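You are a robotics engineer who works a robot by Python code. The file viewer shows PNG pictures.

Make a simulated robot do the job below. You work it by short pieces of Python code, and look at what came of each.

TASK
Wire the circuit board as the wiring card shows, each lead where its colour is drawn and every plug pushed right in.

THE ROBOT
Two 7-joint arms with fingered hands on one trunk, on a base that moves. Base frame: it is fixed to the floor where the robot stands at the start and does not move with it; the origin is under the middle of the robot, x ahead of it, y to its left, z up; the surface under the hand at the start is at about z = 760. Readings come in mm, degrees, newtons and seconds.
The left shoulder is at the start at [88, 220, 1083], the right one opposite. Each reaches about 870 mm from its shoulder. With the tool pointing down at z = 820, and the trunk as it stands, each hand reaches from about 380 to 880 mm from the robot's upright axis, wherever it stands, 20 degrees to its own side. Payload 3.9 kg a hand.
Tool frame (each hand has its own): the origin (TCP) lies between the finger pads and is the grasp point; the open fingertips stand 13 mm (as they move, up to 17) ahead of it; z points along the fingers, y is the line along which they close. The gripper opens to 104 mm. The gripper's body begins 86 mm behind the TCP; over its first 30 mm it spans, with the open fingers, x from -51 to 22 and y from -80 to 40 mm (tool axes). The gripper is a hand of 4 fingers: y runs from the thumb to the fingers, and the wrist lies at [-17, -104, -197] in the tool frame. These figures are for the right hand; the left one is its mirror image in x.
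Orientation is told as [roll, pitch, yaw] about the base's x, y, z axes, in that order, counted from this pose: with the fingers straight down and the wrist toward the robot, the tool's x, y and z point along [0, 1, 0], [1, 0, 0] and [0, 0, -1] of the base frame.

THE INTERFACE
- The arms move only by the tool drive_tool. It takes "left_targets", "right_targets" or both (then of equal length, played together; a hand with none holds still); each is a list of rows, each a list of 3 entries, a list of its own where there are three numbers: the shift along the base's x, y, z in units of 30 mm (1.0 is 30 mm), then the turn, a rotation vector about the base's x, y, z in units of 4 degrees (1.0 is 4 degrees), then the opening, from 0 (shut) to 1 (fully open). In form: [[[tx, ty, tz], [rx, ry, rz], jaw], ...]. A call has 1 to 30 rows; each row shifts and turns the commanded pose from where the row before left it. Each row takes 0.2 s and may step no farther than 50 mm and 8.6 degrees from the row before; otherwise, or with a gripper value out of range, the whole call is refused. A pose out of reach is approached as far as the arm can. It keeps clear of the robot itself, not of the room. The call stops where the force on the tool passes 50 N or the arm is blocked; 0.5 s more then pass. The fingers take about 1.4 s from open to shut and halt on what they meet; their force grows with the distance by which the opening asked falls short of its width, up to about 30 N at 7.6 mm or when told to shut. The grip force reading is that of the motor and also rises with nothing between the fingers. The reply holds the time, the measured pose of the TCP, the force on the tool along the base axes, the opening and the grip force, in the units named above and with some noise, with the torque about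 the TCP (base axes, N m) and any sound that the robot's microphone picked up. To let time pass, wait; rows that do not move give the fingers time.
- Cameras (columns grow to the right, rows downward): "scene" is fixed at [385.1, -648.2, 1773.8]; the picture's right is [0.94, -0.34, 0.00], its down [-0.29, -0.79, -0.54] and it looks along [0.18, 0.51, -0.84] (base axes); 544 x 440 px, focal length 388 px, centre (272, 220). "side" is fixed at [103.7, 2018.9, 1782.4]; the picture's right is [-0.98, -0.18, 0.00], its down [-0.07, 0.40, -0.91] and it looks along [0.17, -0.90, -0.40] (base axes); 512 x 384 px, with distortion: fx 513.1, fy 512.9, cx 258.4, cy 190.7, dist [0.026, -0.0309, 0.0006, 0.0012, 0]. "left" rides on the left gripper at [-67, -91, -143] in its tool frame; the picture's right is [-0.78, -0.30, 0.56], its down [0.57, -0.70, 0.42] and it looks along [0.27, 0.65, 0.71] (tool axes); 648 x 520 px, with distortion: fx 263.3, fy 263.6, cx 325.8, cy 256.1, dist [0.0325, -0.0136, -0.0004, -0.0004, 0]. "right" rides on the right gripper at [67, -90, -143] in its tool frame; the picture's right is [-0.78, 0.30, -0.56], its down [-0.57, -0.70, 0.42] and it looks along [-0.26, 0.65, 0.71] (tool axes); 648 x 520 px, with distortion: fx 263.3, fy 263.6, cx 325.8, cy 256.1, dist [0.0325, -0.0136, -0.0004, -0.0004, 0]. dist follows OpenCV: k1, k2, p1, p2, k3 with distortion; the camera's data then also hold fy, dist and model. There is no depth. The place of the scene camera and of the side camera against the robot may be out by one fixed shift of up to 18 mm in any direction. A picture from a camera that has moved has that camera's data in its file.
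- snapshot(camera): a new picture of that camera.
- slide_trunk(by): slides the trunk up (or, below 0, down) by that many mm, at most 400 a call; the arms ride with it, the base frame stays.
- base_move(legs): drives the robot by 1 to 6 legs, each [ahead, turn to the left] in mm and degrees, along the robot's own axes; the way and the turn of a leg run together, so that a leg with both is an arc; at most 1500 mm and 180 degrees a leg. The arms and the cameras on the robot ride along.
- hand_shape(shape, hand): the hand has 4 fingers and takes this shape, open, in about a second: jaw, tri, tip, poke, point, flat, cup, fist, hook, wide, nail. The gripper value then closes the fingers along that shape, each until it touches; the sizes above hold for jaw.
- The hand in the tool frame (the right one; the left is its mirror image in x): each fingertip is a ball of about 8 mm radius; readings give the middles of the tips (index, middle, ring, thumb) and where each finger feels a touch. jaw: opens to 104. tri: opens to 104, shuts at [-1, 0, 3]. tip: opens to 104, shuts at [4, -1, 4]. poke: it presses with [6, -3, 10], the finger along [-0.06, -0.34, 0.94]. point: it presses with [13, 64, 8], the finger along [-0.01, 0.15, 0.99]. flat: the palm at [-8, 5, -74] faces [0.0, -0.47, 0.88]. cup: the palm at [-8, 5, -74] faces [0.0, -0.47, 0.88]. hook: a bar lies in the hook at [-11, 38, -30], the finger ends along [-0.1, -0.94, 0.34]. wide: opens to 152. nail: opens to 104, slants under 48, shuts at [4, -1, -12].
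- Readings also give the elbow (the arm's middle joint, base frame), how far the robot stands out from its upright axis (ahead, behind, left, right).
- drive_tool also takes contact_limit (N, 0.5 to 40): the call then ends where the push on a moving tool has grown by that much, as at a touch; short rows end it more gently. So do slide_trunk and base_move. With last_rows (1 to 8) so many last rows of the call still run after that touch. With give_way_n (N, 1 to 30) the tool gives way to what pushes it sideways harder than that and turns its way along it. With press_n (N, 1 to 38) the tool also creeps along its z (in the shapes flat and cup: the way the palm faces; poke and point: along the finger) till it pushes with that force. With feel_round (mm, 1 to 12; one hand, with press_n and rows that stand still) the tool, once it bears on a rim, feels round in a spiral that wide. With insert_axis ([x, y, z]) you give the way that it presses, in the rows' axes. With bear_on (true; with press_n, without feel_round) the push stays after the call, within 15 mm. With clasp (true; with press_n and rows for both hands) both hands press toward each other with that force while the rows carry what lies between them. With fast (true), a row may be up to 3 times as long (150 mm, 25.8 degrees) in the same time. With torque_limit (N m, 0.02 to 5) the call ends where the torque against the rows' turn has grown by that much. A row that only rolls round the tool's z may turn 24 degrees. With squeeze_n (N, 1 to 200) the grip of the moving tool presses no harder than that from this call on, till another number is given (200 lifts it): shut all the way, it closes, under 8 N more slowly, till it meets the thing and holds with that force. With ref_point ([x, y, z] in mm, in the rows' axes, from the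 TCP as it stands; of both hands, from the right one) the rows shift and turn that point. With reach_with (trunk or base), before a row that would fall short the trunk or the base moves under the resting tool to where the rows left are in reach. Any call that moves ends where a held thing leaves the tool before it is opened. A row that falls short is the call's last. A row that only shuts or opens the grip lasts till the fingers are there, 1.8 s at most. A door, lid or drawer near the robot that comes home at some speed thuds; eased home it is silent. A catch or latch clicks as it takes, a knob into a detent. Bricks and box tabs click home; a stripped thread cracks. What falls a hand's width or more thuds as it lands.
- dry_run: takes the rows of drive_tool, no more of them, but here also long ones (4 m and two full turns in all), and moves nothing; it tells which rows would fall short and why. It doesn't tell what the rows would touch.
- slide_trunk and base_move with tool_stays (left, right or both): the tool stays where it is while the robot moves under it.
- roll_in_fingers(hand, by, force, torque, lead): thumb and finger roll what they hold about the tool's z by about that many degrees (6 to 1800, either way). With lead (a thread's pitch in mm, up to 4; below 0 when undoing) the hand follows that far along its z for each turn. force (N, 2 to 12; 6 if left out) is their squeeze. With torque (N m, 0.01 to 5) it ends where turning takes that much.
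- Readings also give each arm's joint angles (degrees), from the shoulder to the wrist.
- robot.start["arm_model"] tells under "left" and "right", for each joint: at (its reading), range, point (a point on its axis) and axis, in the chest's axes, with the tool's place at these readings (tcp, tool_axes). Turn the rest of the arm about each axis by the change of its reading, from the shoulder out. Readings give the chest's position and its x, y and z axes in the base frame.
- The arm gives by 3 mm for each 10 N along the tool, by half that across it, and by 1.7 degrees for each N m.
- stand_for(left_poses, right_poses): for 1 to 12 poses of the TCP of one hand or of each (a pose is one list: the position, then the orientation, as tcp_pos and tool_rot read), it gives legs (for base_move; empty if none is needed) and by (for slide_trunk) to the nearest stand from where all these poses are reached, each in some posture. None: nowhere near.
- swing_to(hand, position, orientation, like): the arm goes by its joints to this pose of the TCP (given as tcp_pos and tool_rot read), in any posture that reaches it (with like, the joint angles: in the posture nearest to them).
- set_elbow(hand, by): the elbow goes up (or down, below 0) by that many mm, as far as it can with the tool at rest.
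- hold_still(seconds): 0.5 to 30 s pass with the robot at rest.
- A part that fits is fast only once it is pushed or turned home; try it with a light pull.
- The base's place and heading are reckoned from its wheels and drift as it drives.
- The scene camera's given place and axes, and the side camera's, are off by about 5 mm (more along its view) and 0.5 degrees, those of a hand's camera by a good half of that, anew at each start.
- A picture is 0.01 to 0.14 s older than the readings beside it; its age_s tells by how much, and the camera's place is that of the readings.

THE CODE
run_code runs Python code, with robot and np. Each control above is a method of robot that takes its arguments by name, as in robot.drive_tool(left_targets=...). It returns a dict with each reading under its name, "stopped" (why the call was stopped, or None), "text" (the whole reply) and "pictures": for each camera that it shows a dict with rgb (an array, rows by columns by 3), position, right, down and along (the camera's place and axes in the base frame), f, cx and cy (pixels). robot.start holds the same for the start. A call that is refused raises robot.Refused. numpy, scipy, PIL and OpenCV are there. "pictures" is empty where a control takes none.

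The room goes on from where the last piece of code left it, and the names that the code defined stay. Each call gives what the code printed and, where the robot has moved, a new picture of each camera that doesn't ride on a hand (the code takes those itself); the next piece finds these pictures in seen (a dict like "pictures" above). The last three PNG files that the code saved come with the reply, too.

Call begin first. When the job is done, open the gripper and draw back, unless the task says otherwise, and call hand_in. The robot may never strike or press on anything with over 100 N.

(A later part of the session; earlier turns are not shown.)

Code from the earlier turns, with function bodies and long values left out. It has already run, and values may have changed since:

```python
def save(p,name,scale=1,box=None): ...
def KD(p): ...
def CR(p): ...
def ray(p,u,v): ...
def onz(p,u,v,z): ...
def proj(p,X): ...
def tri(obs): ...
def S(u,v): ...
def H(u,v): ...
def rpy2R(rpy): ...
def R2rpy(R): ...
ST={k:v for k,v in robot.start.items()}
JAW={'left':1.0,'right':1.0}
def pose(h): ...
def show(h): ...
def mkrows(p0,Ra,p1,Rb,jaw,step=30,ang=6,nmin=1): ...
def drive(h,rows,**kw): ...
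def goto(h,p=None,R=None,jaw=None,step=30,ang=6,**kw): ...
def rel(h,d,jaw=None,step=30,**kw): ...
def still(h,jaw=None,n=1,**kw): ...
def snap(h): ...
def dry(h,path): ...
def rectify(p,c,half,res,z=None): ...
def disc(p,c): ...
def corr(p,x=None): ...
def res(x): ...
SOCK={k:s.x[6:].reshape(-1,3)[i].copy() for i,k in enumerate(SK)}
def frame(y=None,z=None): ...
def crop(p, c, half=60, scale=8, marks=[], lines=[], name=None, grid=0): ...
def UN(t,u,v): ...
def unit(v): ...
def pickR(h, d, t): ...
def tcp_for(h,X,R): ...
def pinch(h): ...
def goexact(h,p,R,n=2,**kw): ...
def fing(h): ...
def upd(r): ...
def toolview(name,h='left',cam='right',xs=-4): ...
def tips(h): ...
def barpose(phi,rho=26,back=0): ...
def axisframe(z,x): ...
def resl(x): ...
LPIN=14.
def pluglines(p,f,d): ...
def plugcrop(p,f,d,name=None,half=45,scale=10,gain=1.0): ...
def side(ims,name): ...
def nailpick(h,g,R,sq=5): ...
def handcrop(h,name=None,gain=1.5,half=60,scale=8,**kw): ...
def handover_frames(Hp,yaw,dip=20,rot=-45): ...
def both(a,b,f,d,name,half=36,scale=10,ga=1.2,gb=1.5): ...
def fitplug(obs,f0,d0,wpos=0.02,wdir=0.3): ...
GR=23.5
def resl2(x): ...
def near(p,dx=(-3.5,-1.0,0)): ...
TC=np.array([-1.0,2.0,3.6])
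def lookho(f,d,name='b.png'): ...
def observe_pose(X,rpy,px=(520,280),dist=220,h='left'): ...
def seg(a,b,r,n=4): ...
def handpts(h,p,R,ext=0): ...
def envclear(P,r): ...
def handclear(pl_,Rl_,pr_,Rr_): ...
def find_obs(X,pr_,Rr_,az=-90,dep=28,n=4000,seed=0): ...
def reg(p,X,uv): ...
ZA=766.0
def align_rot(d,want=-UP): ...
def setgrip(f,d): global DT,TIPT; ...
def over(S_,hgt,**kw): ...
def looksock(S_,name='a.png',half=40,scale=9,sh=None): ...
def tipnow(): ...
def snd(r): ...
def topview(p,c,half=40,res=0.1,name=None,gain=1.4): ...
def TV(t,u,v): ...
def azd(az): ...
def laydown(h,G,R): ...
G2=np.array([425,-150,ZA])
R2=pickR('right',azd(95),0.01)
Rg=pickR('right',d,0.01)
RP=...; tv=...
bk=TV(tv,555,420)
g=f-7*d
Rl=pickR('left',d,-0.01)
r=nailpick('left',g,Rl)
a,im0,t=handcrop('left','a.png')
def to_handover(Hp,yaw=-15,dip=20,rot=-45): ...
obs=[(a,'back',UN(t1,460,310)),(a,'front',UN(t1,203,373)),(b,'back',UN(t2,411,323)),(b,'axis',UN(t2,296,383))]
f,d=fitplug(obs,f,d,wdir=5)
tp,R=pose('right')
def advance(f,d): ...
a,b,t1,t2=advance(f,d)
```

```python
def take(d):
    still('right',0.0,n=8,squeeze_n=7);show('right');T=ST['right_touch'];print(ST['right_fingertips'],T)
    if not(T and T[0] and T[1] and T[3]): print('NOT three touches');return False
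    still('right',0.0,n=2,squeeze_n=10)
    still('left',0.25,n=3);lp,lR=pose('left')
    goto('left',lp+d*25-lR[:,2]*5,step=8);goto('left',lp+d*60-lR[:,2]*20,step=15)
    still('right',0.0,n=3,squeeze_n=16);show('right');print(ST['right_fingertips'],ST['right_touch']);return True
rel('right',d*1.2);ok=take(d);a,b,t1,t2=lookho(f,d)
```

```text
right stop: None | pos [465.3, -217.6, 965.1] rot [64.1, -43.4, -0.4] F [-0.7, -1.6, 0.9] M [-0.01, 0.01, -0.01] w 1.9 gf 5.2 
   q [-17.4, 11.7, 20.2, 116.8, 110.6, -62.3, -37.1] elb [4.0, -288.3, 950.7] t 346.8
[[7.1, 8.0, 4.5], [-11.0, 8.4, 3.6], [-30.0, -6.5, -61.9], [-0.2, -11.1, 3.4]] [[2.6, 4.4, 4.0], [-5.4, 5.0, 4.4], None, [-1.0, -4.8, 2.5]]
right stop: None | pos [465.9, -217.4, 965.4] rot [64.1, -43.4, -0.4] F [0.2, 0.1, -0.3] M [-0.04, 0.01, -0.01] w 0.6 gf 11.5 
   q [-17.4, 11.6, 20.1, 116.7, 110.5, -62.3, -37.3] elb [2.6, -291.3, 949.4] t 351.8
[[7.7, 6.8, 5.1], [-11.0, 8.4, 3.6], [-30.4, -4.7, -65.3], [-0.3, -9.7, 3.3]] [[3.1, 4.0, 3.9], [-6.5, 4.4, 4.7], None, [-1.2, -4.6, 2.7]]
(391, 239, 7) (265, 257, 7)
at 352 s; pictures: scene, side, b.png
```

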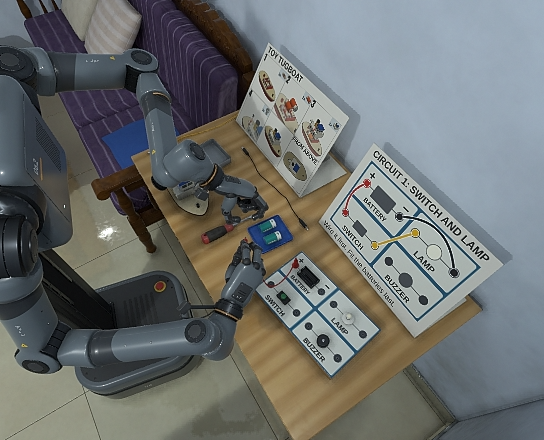

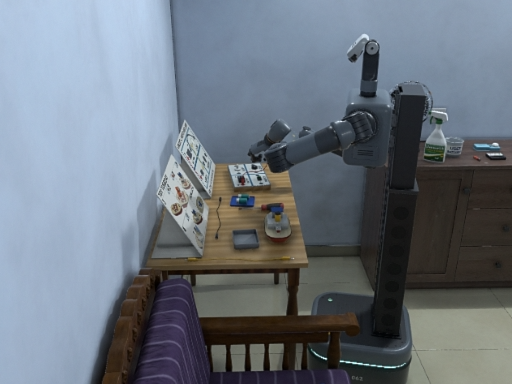

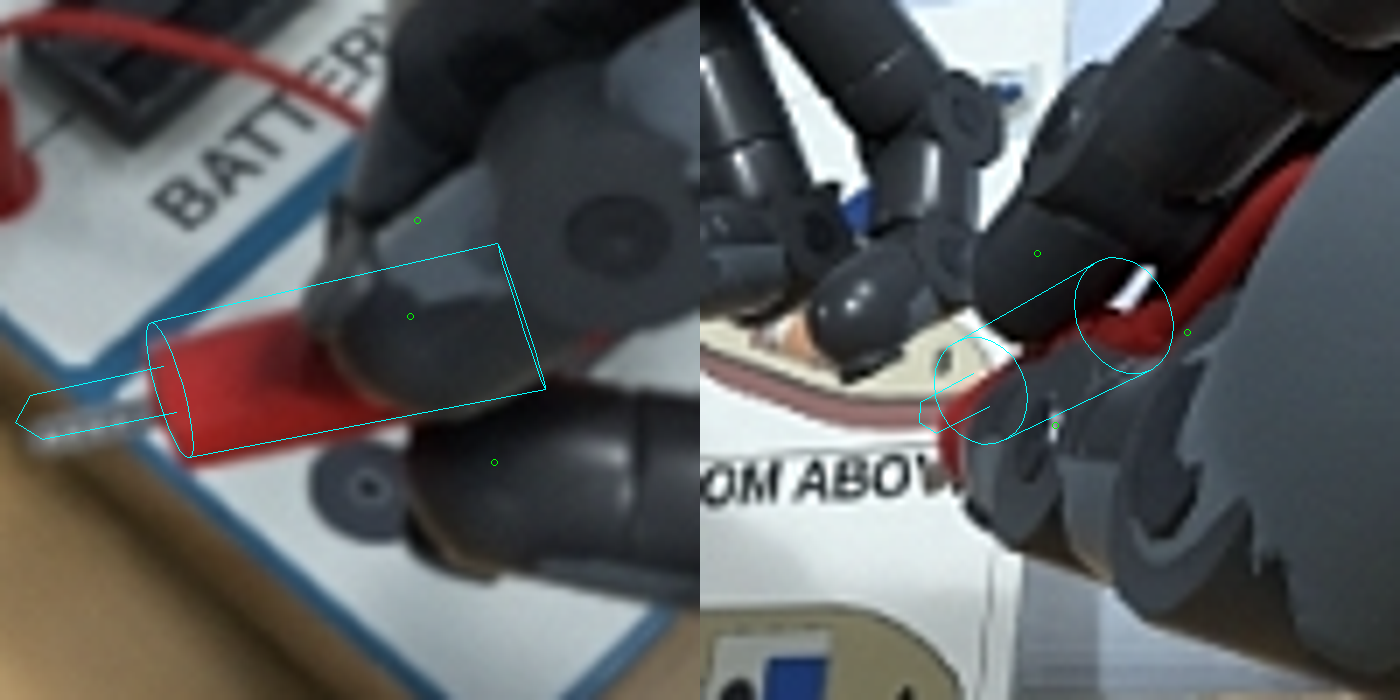

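```python
def find_obs_ok(X,pr_,Rr_,azs,via=[-80,100,100]):
    for az in azs:
        for o in find_obs(X,pr_,Rr_,az=az):
            OP=(o[2],rpy2R(o[1]))
            tx=dry('left',[(OP[0]+via,OP[1]),OP])['text'].split('\n')[0]
            if tx.startswith('every'): print(o);return OP
    print('none')
Sx=SOCK['swL'];TIPT=np.array([-2.5,-3,41.]);DT=unit([-0.03,-0.08,1]);Ri=rpy2R([0,0,30]);Ri=align_rot(Ri@DT)@Ri
OP=find_obs_ok(Sx+[0,0,12],Sx-Ri@TIPT,Ri,(-75,-65))
goto('left',OP[0]+[-80,100,100],OP[1]);show('left')
goto('right',Sx+[-20,10,140],Ri,step=20,ang=5);print(ST['right_fingertips'],ST['right_touch'])
goexact('right',Sx+[0,0,10]-Ri@TIPT,Ri,step=15);show('right')
goto('left',*OP,step=15,contact_limit=5);still('left');show('left');print(ST['right_fingertips'],ST['right_touch'])
a,b,t1,t2,f,d=looksock(Sx,half=45,scale=8);save(a,'b.png',2)
```

```text
(np.float64(260.0403477686578), array([ -4.8 , -40.26, -58.78]), array([ 593.98, -179.32,  854.28]), 227.99754174365955, (491, 271), np.float64(28.090087203508503), np.float64(40.92771196027854), array([ 0.24, -0.86, -0.46]))
left stop: None | pos [514.8, -80.4, 953.7] rot [-4.8, -40.3, -58.7] F [0.7, 0.0, 0.3] M [0.01, 0.01, 0.0] w 27.0 gf 0.0 
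   q [35.9, 47.5, -65.5, 103.9, -31.6, 1.1, 87.9] elb [246.0, 401.0, 1069.7] t 354.8
[[6.5, 6.1, 3.9], [-11.0, 8.4, 3.6], [-30.4, -4.7, -65.3], [-0.3, -9.7, 3.3]] [[2.9, 4.8, 3.8], [-7.1, 5.3, 3.7], None, [-1.3, -3.5, 2.7]]
right stop: None | pos [512.0, -256.2, 843.1] rot [1.7, -4.7, 29.6] F [-0.1, -0.8, 0.2] M [-0.01, 0.01, 0.01] w 0.0 gf 11.1 
   q [-4.5, 39.5, -11.0, 117.6, 44.1, -59.3, -6.0] elb [77.9, -402.0, 997.6] t 360.3
left stop: None | pos [596.4, -179.4, 855.8] rot [-4.9, -40.3, -58.6] F [0.2, 0.1, -0.6] M [0.0, 0.0, 0.0] w 27.0 gf 0.0 
   q [37.5, 13.5, -59.5, 61.1, -28.8, 13.3, 70.3] elb [268.8, 245.8, 1005.2] t 367.3
[[6.5, 6.1, 3.9], [-11.0, 8.4, 3.6], [-30.4, -4.7, -65.3], [-0.3, -9.7, 3.3]] [[1.9, 4.8, 4.5], [-7.4, 5.2, 3.5], None, [-0.7, -3.3, 2.7]]
[(452, 227, 8), (254, 279, 8)] tip-sock [-2.03  1.93 10.7 ]
at 367 s; pictures: scene, side, a.png, b.png
```

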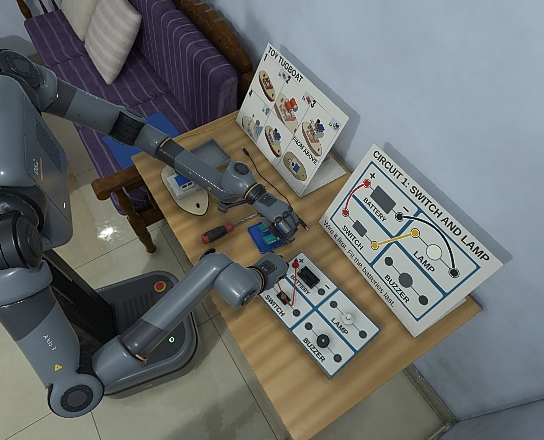

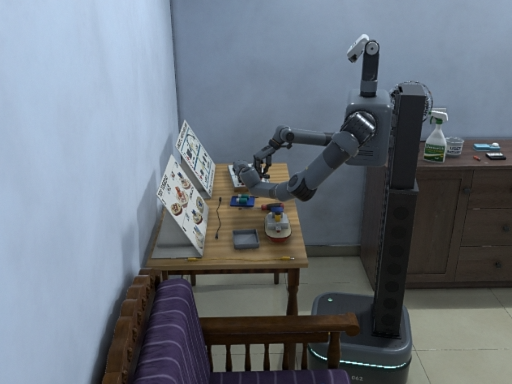

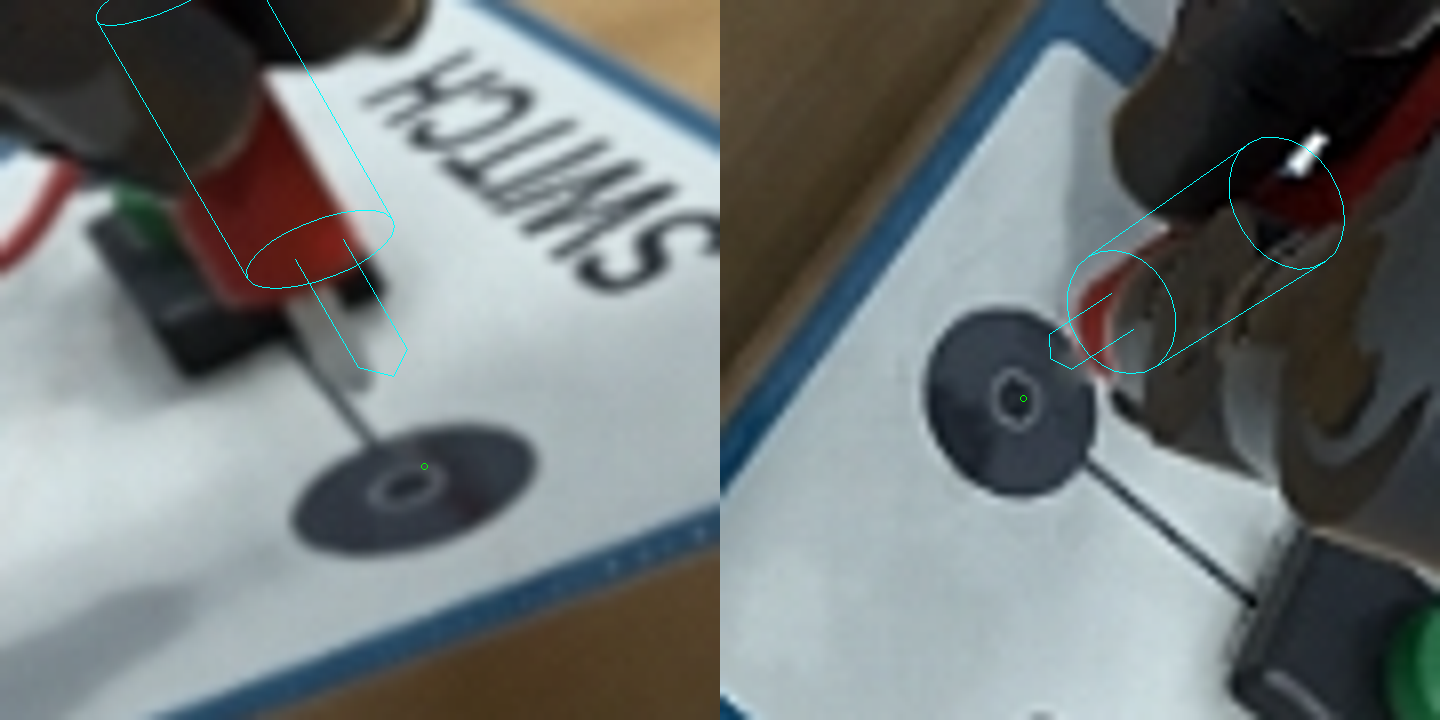

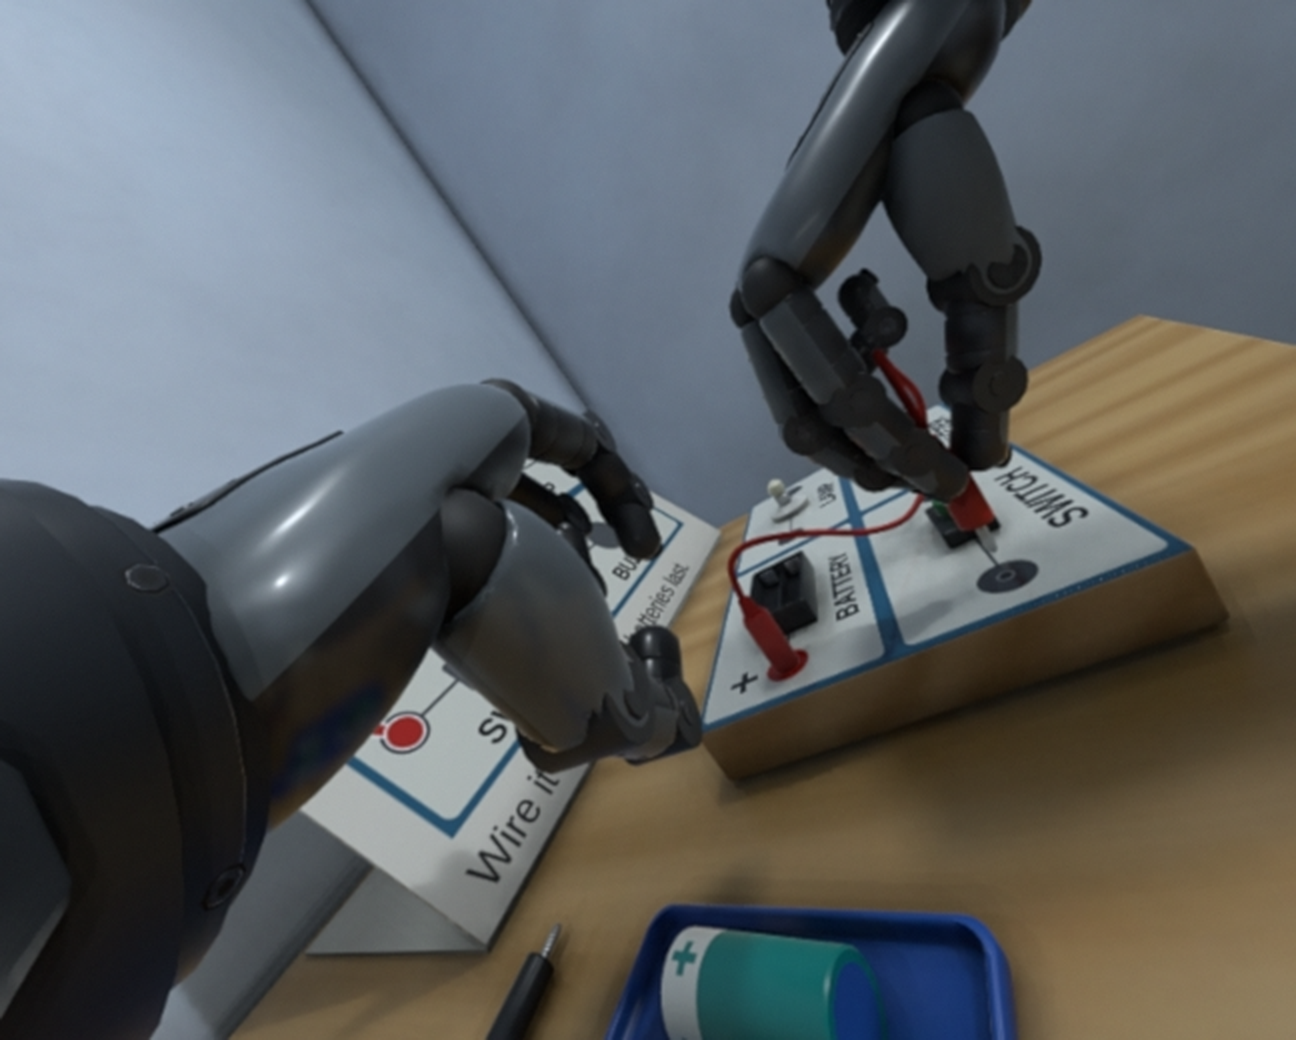

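```python
a2=reg(a,Sx,UN(t1,406,485));b2=reg(b,Sx,UN(t2,295,400));SH=(a2['position']-a['position'],b2['position']-b['position'])
obs=[(a2,'edge',UN(t1,218,292)),(a2,'edge',UN(t1,173,208)),(a2,'edge',UN(t1,358,235)),(a2,'edge',UN(t1,268,78)),(a2,'front',UN(t1,291,268)),(a2,'tip',UN(t1,359,388)),(b2,'front',UN(t2,410,326)),(b2,'edge',UN(t2,385,276)),(b2,'edge',UN(t2,450,230))]
f,d=fitplug(obs,f,d,wdir=5);tp,R=pose('right');print('tip-sock',f+LPIN*d-Sx,d);setgrip(f,d);print(TIPT,DT)
over(Sx,3,step=5);still('right');show('right')
a,b,t1,t2,f,d=looksock(Sx,sh=SH,half=36,scale=10)
```

```text
shift [-1.83 -1.03  0.85]
shift [ 0.68 -0.41  0.45]
res [-0.  -0.3 -0.1 -0.2  0.2  0.1 -0.  -0.3 -0.1  0.   0.4  0.1  0.3 -0.3 -0.1]
tip-sock [-0.63 -0.46 10.18] [ 0.01  0.   -1.  ]
[-5.29 -3.01 41.44] [-0.03 -0.07  1.  ]
right stop: None | pos [511.6, -254.7, 836.0] rot [1.8, -4.4, 30.1] F [1.3, -1.0, 0.3] M [0.01, 0.0, 0.03] w 0.0 gf 10.8 
   q [-4.4, 39.4, -11.5, 116.8, 44.1, -58.8, -6.5] elb [76.7, -400.3, 996.3] t 369.4
[(458, 238, 10), (265, 288, 10)] tip-sock [-1.28  1.15  3.07]
at 369 s; pictures: scene, side, a.png
```

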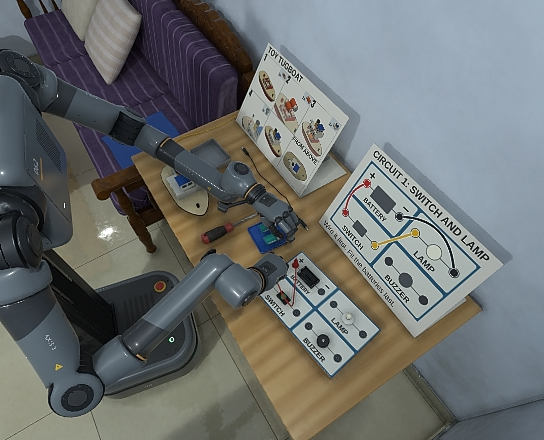

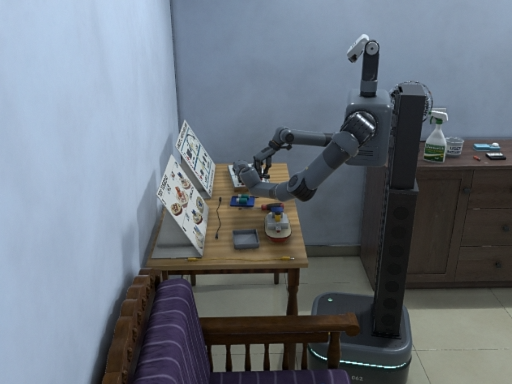

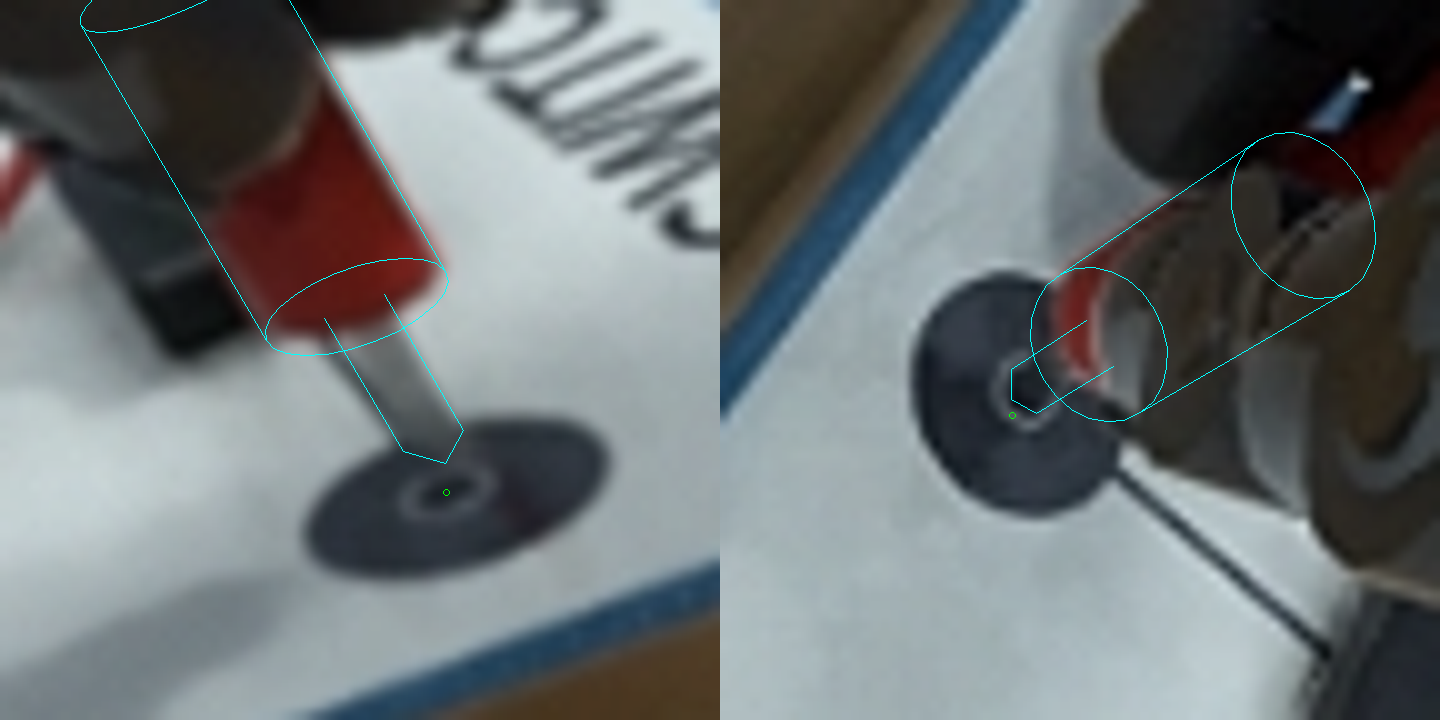

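```python
a2=reg(a,Sx,UN(t1,447,494));b2=reg(b,Sx,UN(t2,304,393))
obs=[(a2,'edge',UN(t1,255,325)),(a2,'edge',UN(t1,205,230)),(a2,'edge',UN(t1,440,262)),(a2,'edge',UN(t1,325,75)),(a2,'front',UN(t1,347,294)),(a2,'tip',UN(t1,438,455)),(b2,'front',UN(t2,392,330)),(b2,'edge',UN(t2,360,266)),(b2,'edge',UN(t2,450,197))]
f,d=fitplug(obs,f,d,wdir=5);e=f+LPIN*d-Sx;print('tip-sock',e,d)
```

```text
shift [-0.   -0.06  0.1 ]
shift [-1.44 -0.95 -0.95]
res [ 0.2 -0.2 -0.  -0.3 -0.5 -0.1  0.  -0.  -0.1  0.2  0.3  0.8  0.2 -0.3  0. ]
tip-sock [-1.07 -0.01  3.3 ] [ 0.   -0.01 -1.  ]
at 369 s; pictures: none, as the robot has not moved
```

```python
setgrip(f,d);SH=(SH[0]+a2['position']-a['position'],SH[1]+b2['position']-b['position'])
def raw(h,dv,n=1,**kw): return drive(h,[[list(map(float,np.array(dv)/n/30)),[0,0,0],float(JAW[h])]]*n,**kw)
def lower(Sx,e,depth=5):
    raw('right',[-e[0],-e[1],0]);still('right');print(tipnow()-Sx)
    h=(tipnow()-Sx)[2]+depth;n=int(np.ceil(h))
    r=raw('right',[0,0,-h],n,contact_limit=4);print(tipnow()-Sx,ST['right_ft_force'],snd(r));print(ST['right_fingertips'],ST['right_touch'])
lower(Sx,e)
a,b,t1,t2,f,d=looksock(Sx,sh=SH,half=36,scale=10)
```

```text
[ 0.63 -1.41  4.3 ]
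[ 1.1  -1.42 -4.29] [-0.7, -0.5, 2.5] []
[[6.5, 6.1, 3.9], [-11.0, 8.4, 3.6], [-30.4, -4.7, -65.3], [-0.3, -9.7, 3.3]] [[1.9, 4.3, 4.7], [-6.8, 5.2, 4.6], None, [-1.5, -3.3, 2.1]]
[(458, 238, 10), (273, 284, 10)] tip-sock [ 1.1  -1.42 -4.29]
at 373 s; pictures: scene, side, a.png
```

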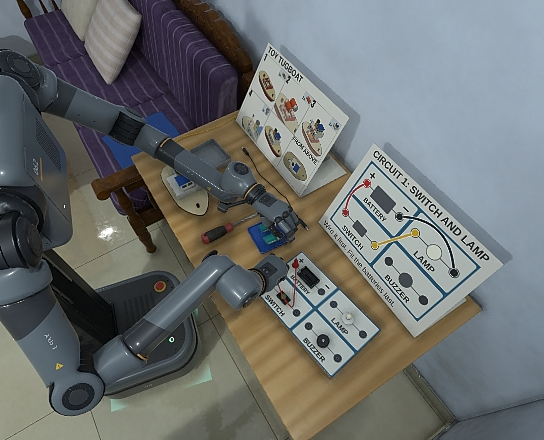

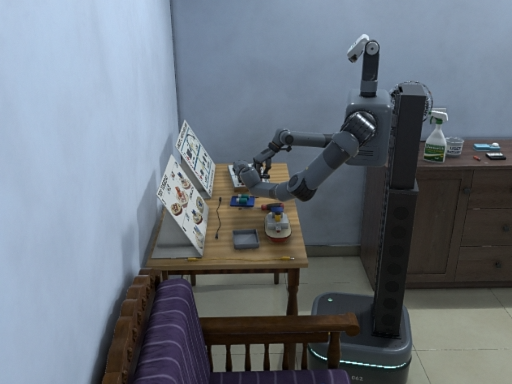

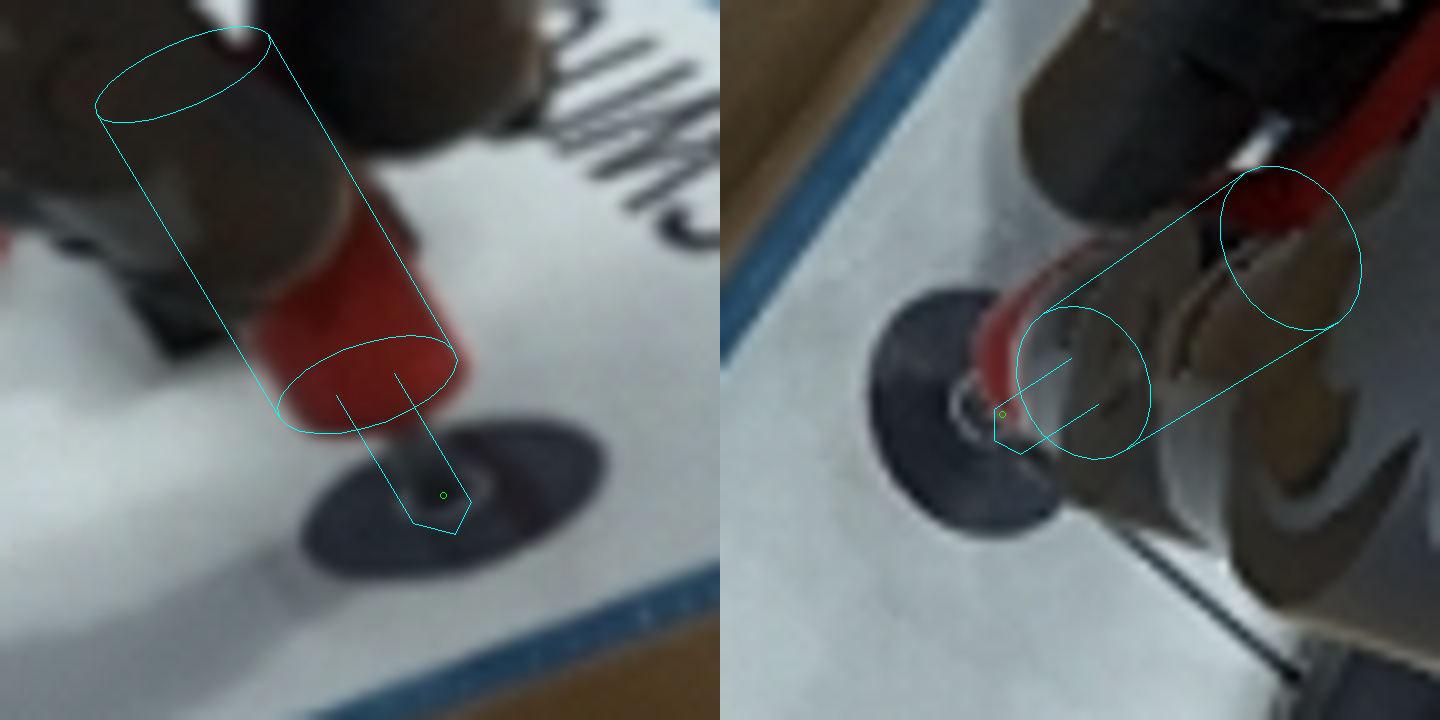

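```python
def presshome(Sx):
    heard=False
    for F,sq in ((7,18),(13,25),(16,25)):
        r=still('right',n=8,press_n=F,insert_axis=[0,0,-1],squeeze_n=sq);print(F,tipnow()-Sx,ST['right_ft_force'],ST['right_touch'],ST['right_finger_force'],snd(r))
        if any('snap' in l for l in snd(r)): heard=True
        if r['stopped'] or (heard and F>=13):break
    return heard
h_=presshome(Sx)
a,b,t1,t2,f,d=looksock(Sx,sh=SH,half=36,scale=10)
```

```text
7 [  2.36  -0.61 -10.18] [1.1, -0.5, 6.5] [[1.4, 4.5, 3.9], [-7.4, 5.8, 5.7], None, [-0.5, -3.7, 2.9]] 18.0 []
13 [  1.01  -1.42 -15.97] [-0.1, -0.8, 12.1] [[2.7, 3.4, 4.9], [-6.9, 4.2, 6.0], None, [-0.9, -3.3, 2.7]] 24.9 ['heard: snap']
[(457, 238, 10), (277, 277, 10)] tip-sock [  1.01  -1.42 -15.97]
at 377 s; pictures: scene, side, a.png
```

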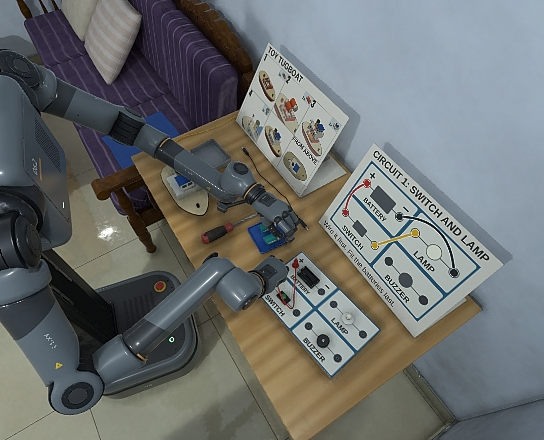

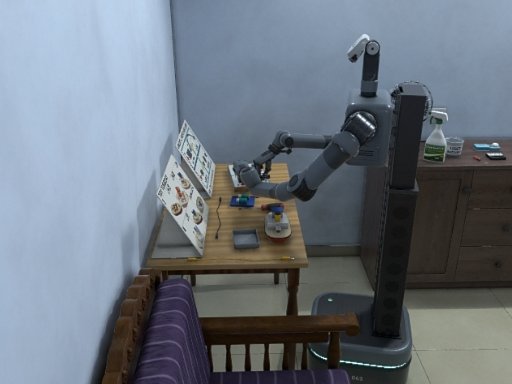

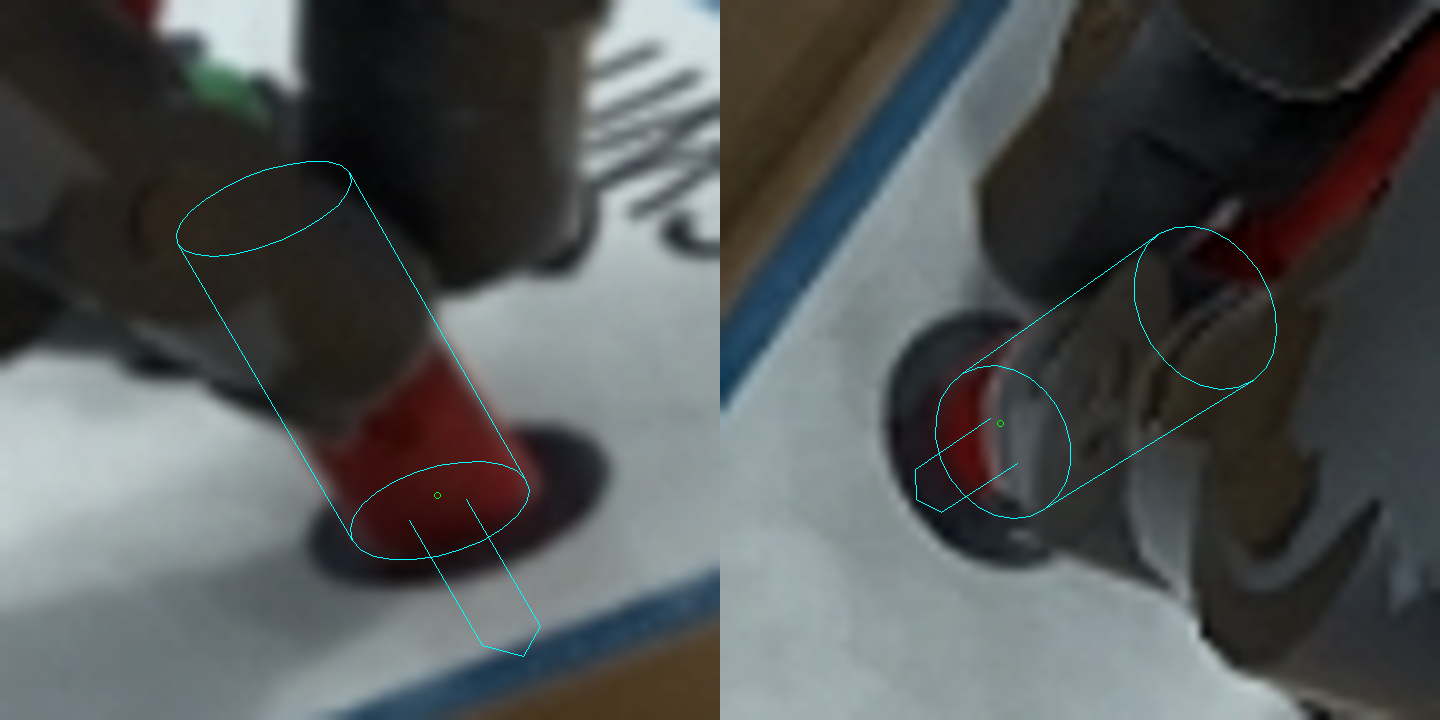

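```python
def release(op=0.35):
    still('right',op,n=3);raw('right',[0,0,30],6,contact_limit=3);print(ST['right_touch'],ST['right_ft_force'])
    raw('right',[0,0,50],8,contact_limit=3);print(ST['right_touch'],ST['right_ft_force'])
release()
a=corr(snap('left'));b=corr(snap('right'));save(a,'a.png',2);save(b,'b.png',2)
```

```text
None [0.4, 0.1, 0.2]
None [-0.4, -0.2, -0.2]
at 383 s; pictures: scene, side, a.png, b.png
```

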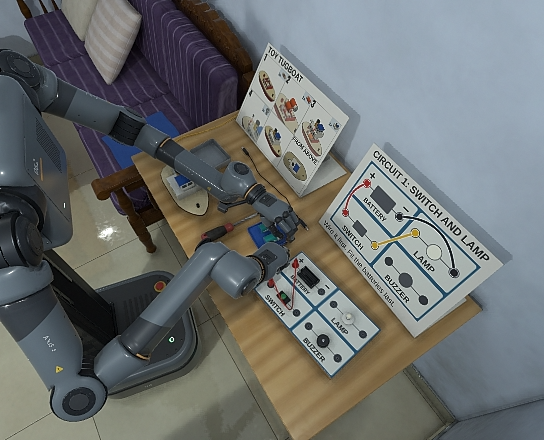

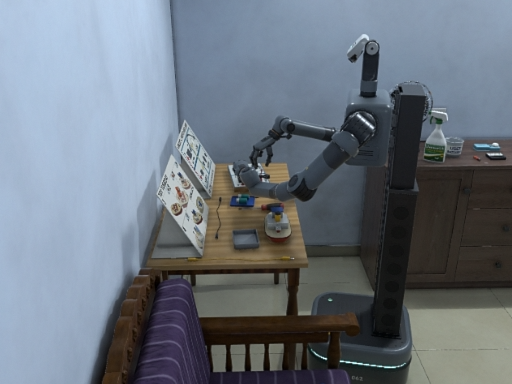

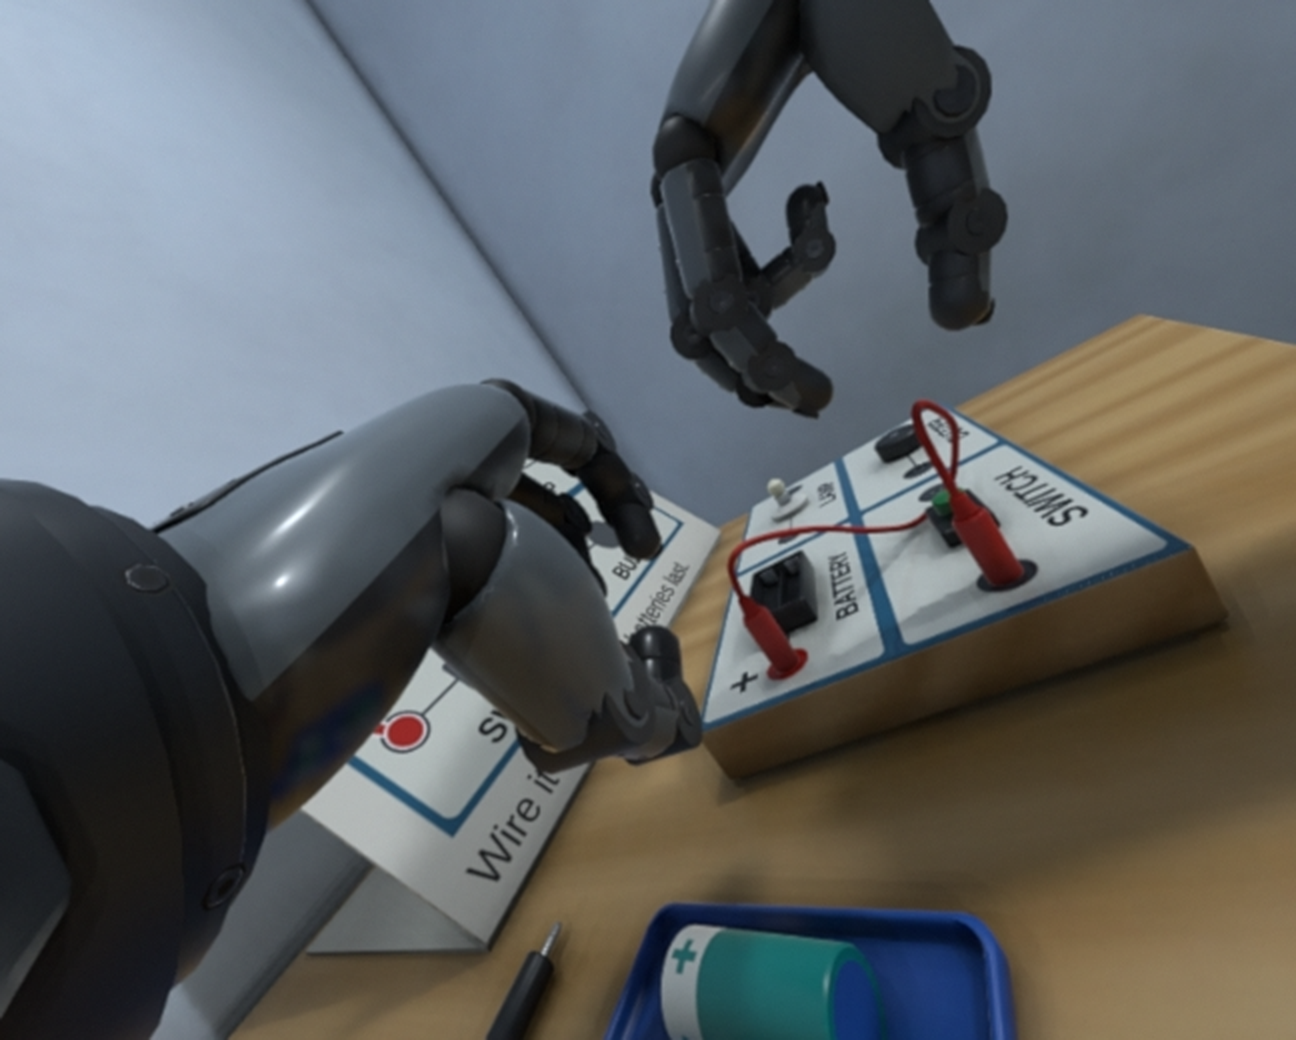

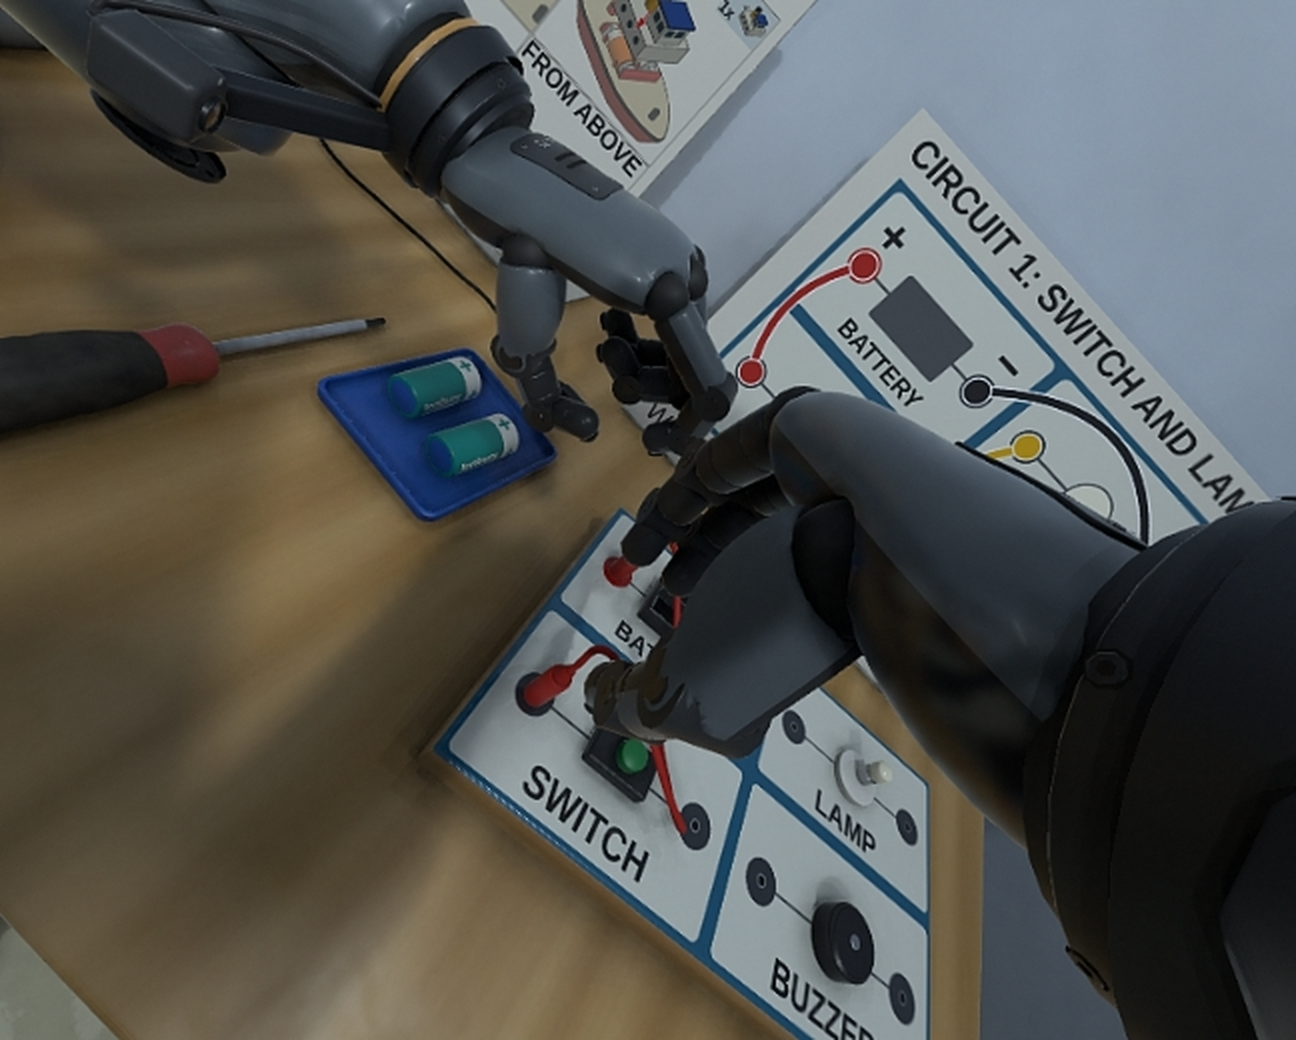

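```python
goto('left',OP[0]+[-80,100,100],OP[1]);rel('right',[-20,-30,50]);goto('right',*RP)
b=corr(snap('right'));save(b,'c.png',2)
path=[([520,100,1020],rpy2R([0,-10,-10])),([540,330,920],rpy2R([0,0,15])),([500,440,960],rpy2R([0,10,-10]))]
print(dry('left',path)['text'].split('\n')[0])
goto('left',*path[0]);goto('left',*path[1]);still('left');show('left');a=corr(snap('left'));save(a,'a.png',2)
goto('left',*path[2]);still('left');show('left');a2=corr(snap('left'));save(a2,'b.png',2)
```

```text
every row is in reach
left stop: None | pos [540.1, 328.5, 921.4] rot [0.0, -0.2, 14.8] F [-0.2, 0.5, 0.4] M [0.0, 0.01, 0.01] w 27.0 gf 0.1 
   q [64.0, 93.7, -94.3, 125.1, 32.9, -47.4, 91.6] elb [173.0, 495.5, 1271.8] t 393.2
left stop: None | pos [501.1, 442.0, 958.1] rot [0.1, 10.2, -10.1] F [0.3, -0.2, -0.2] M [-0.02, 0.01, 0.01] w 27.0 gf 0.1 
   q [71.3, 107.5, -93.0, 116.6, 88.5, -37.3, 16.7] elb [116.4, 499.3, 1313.4] t 394.9
at 395 s; pictures: scene, side, c.png, a.png, b.png
```

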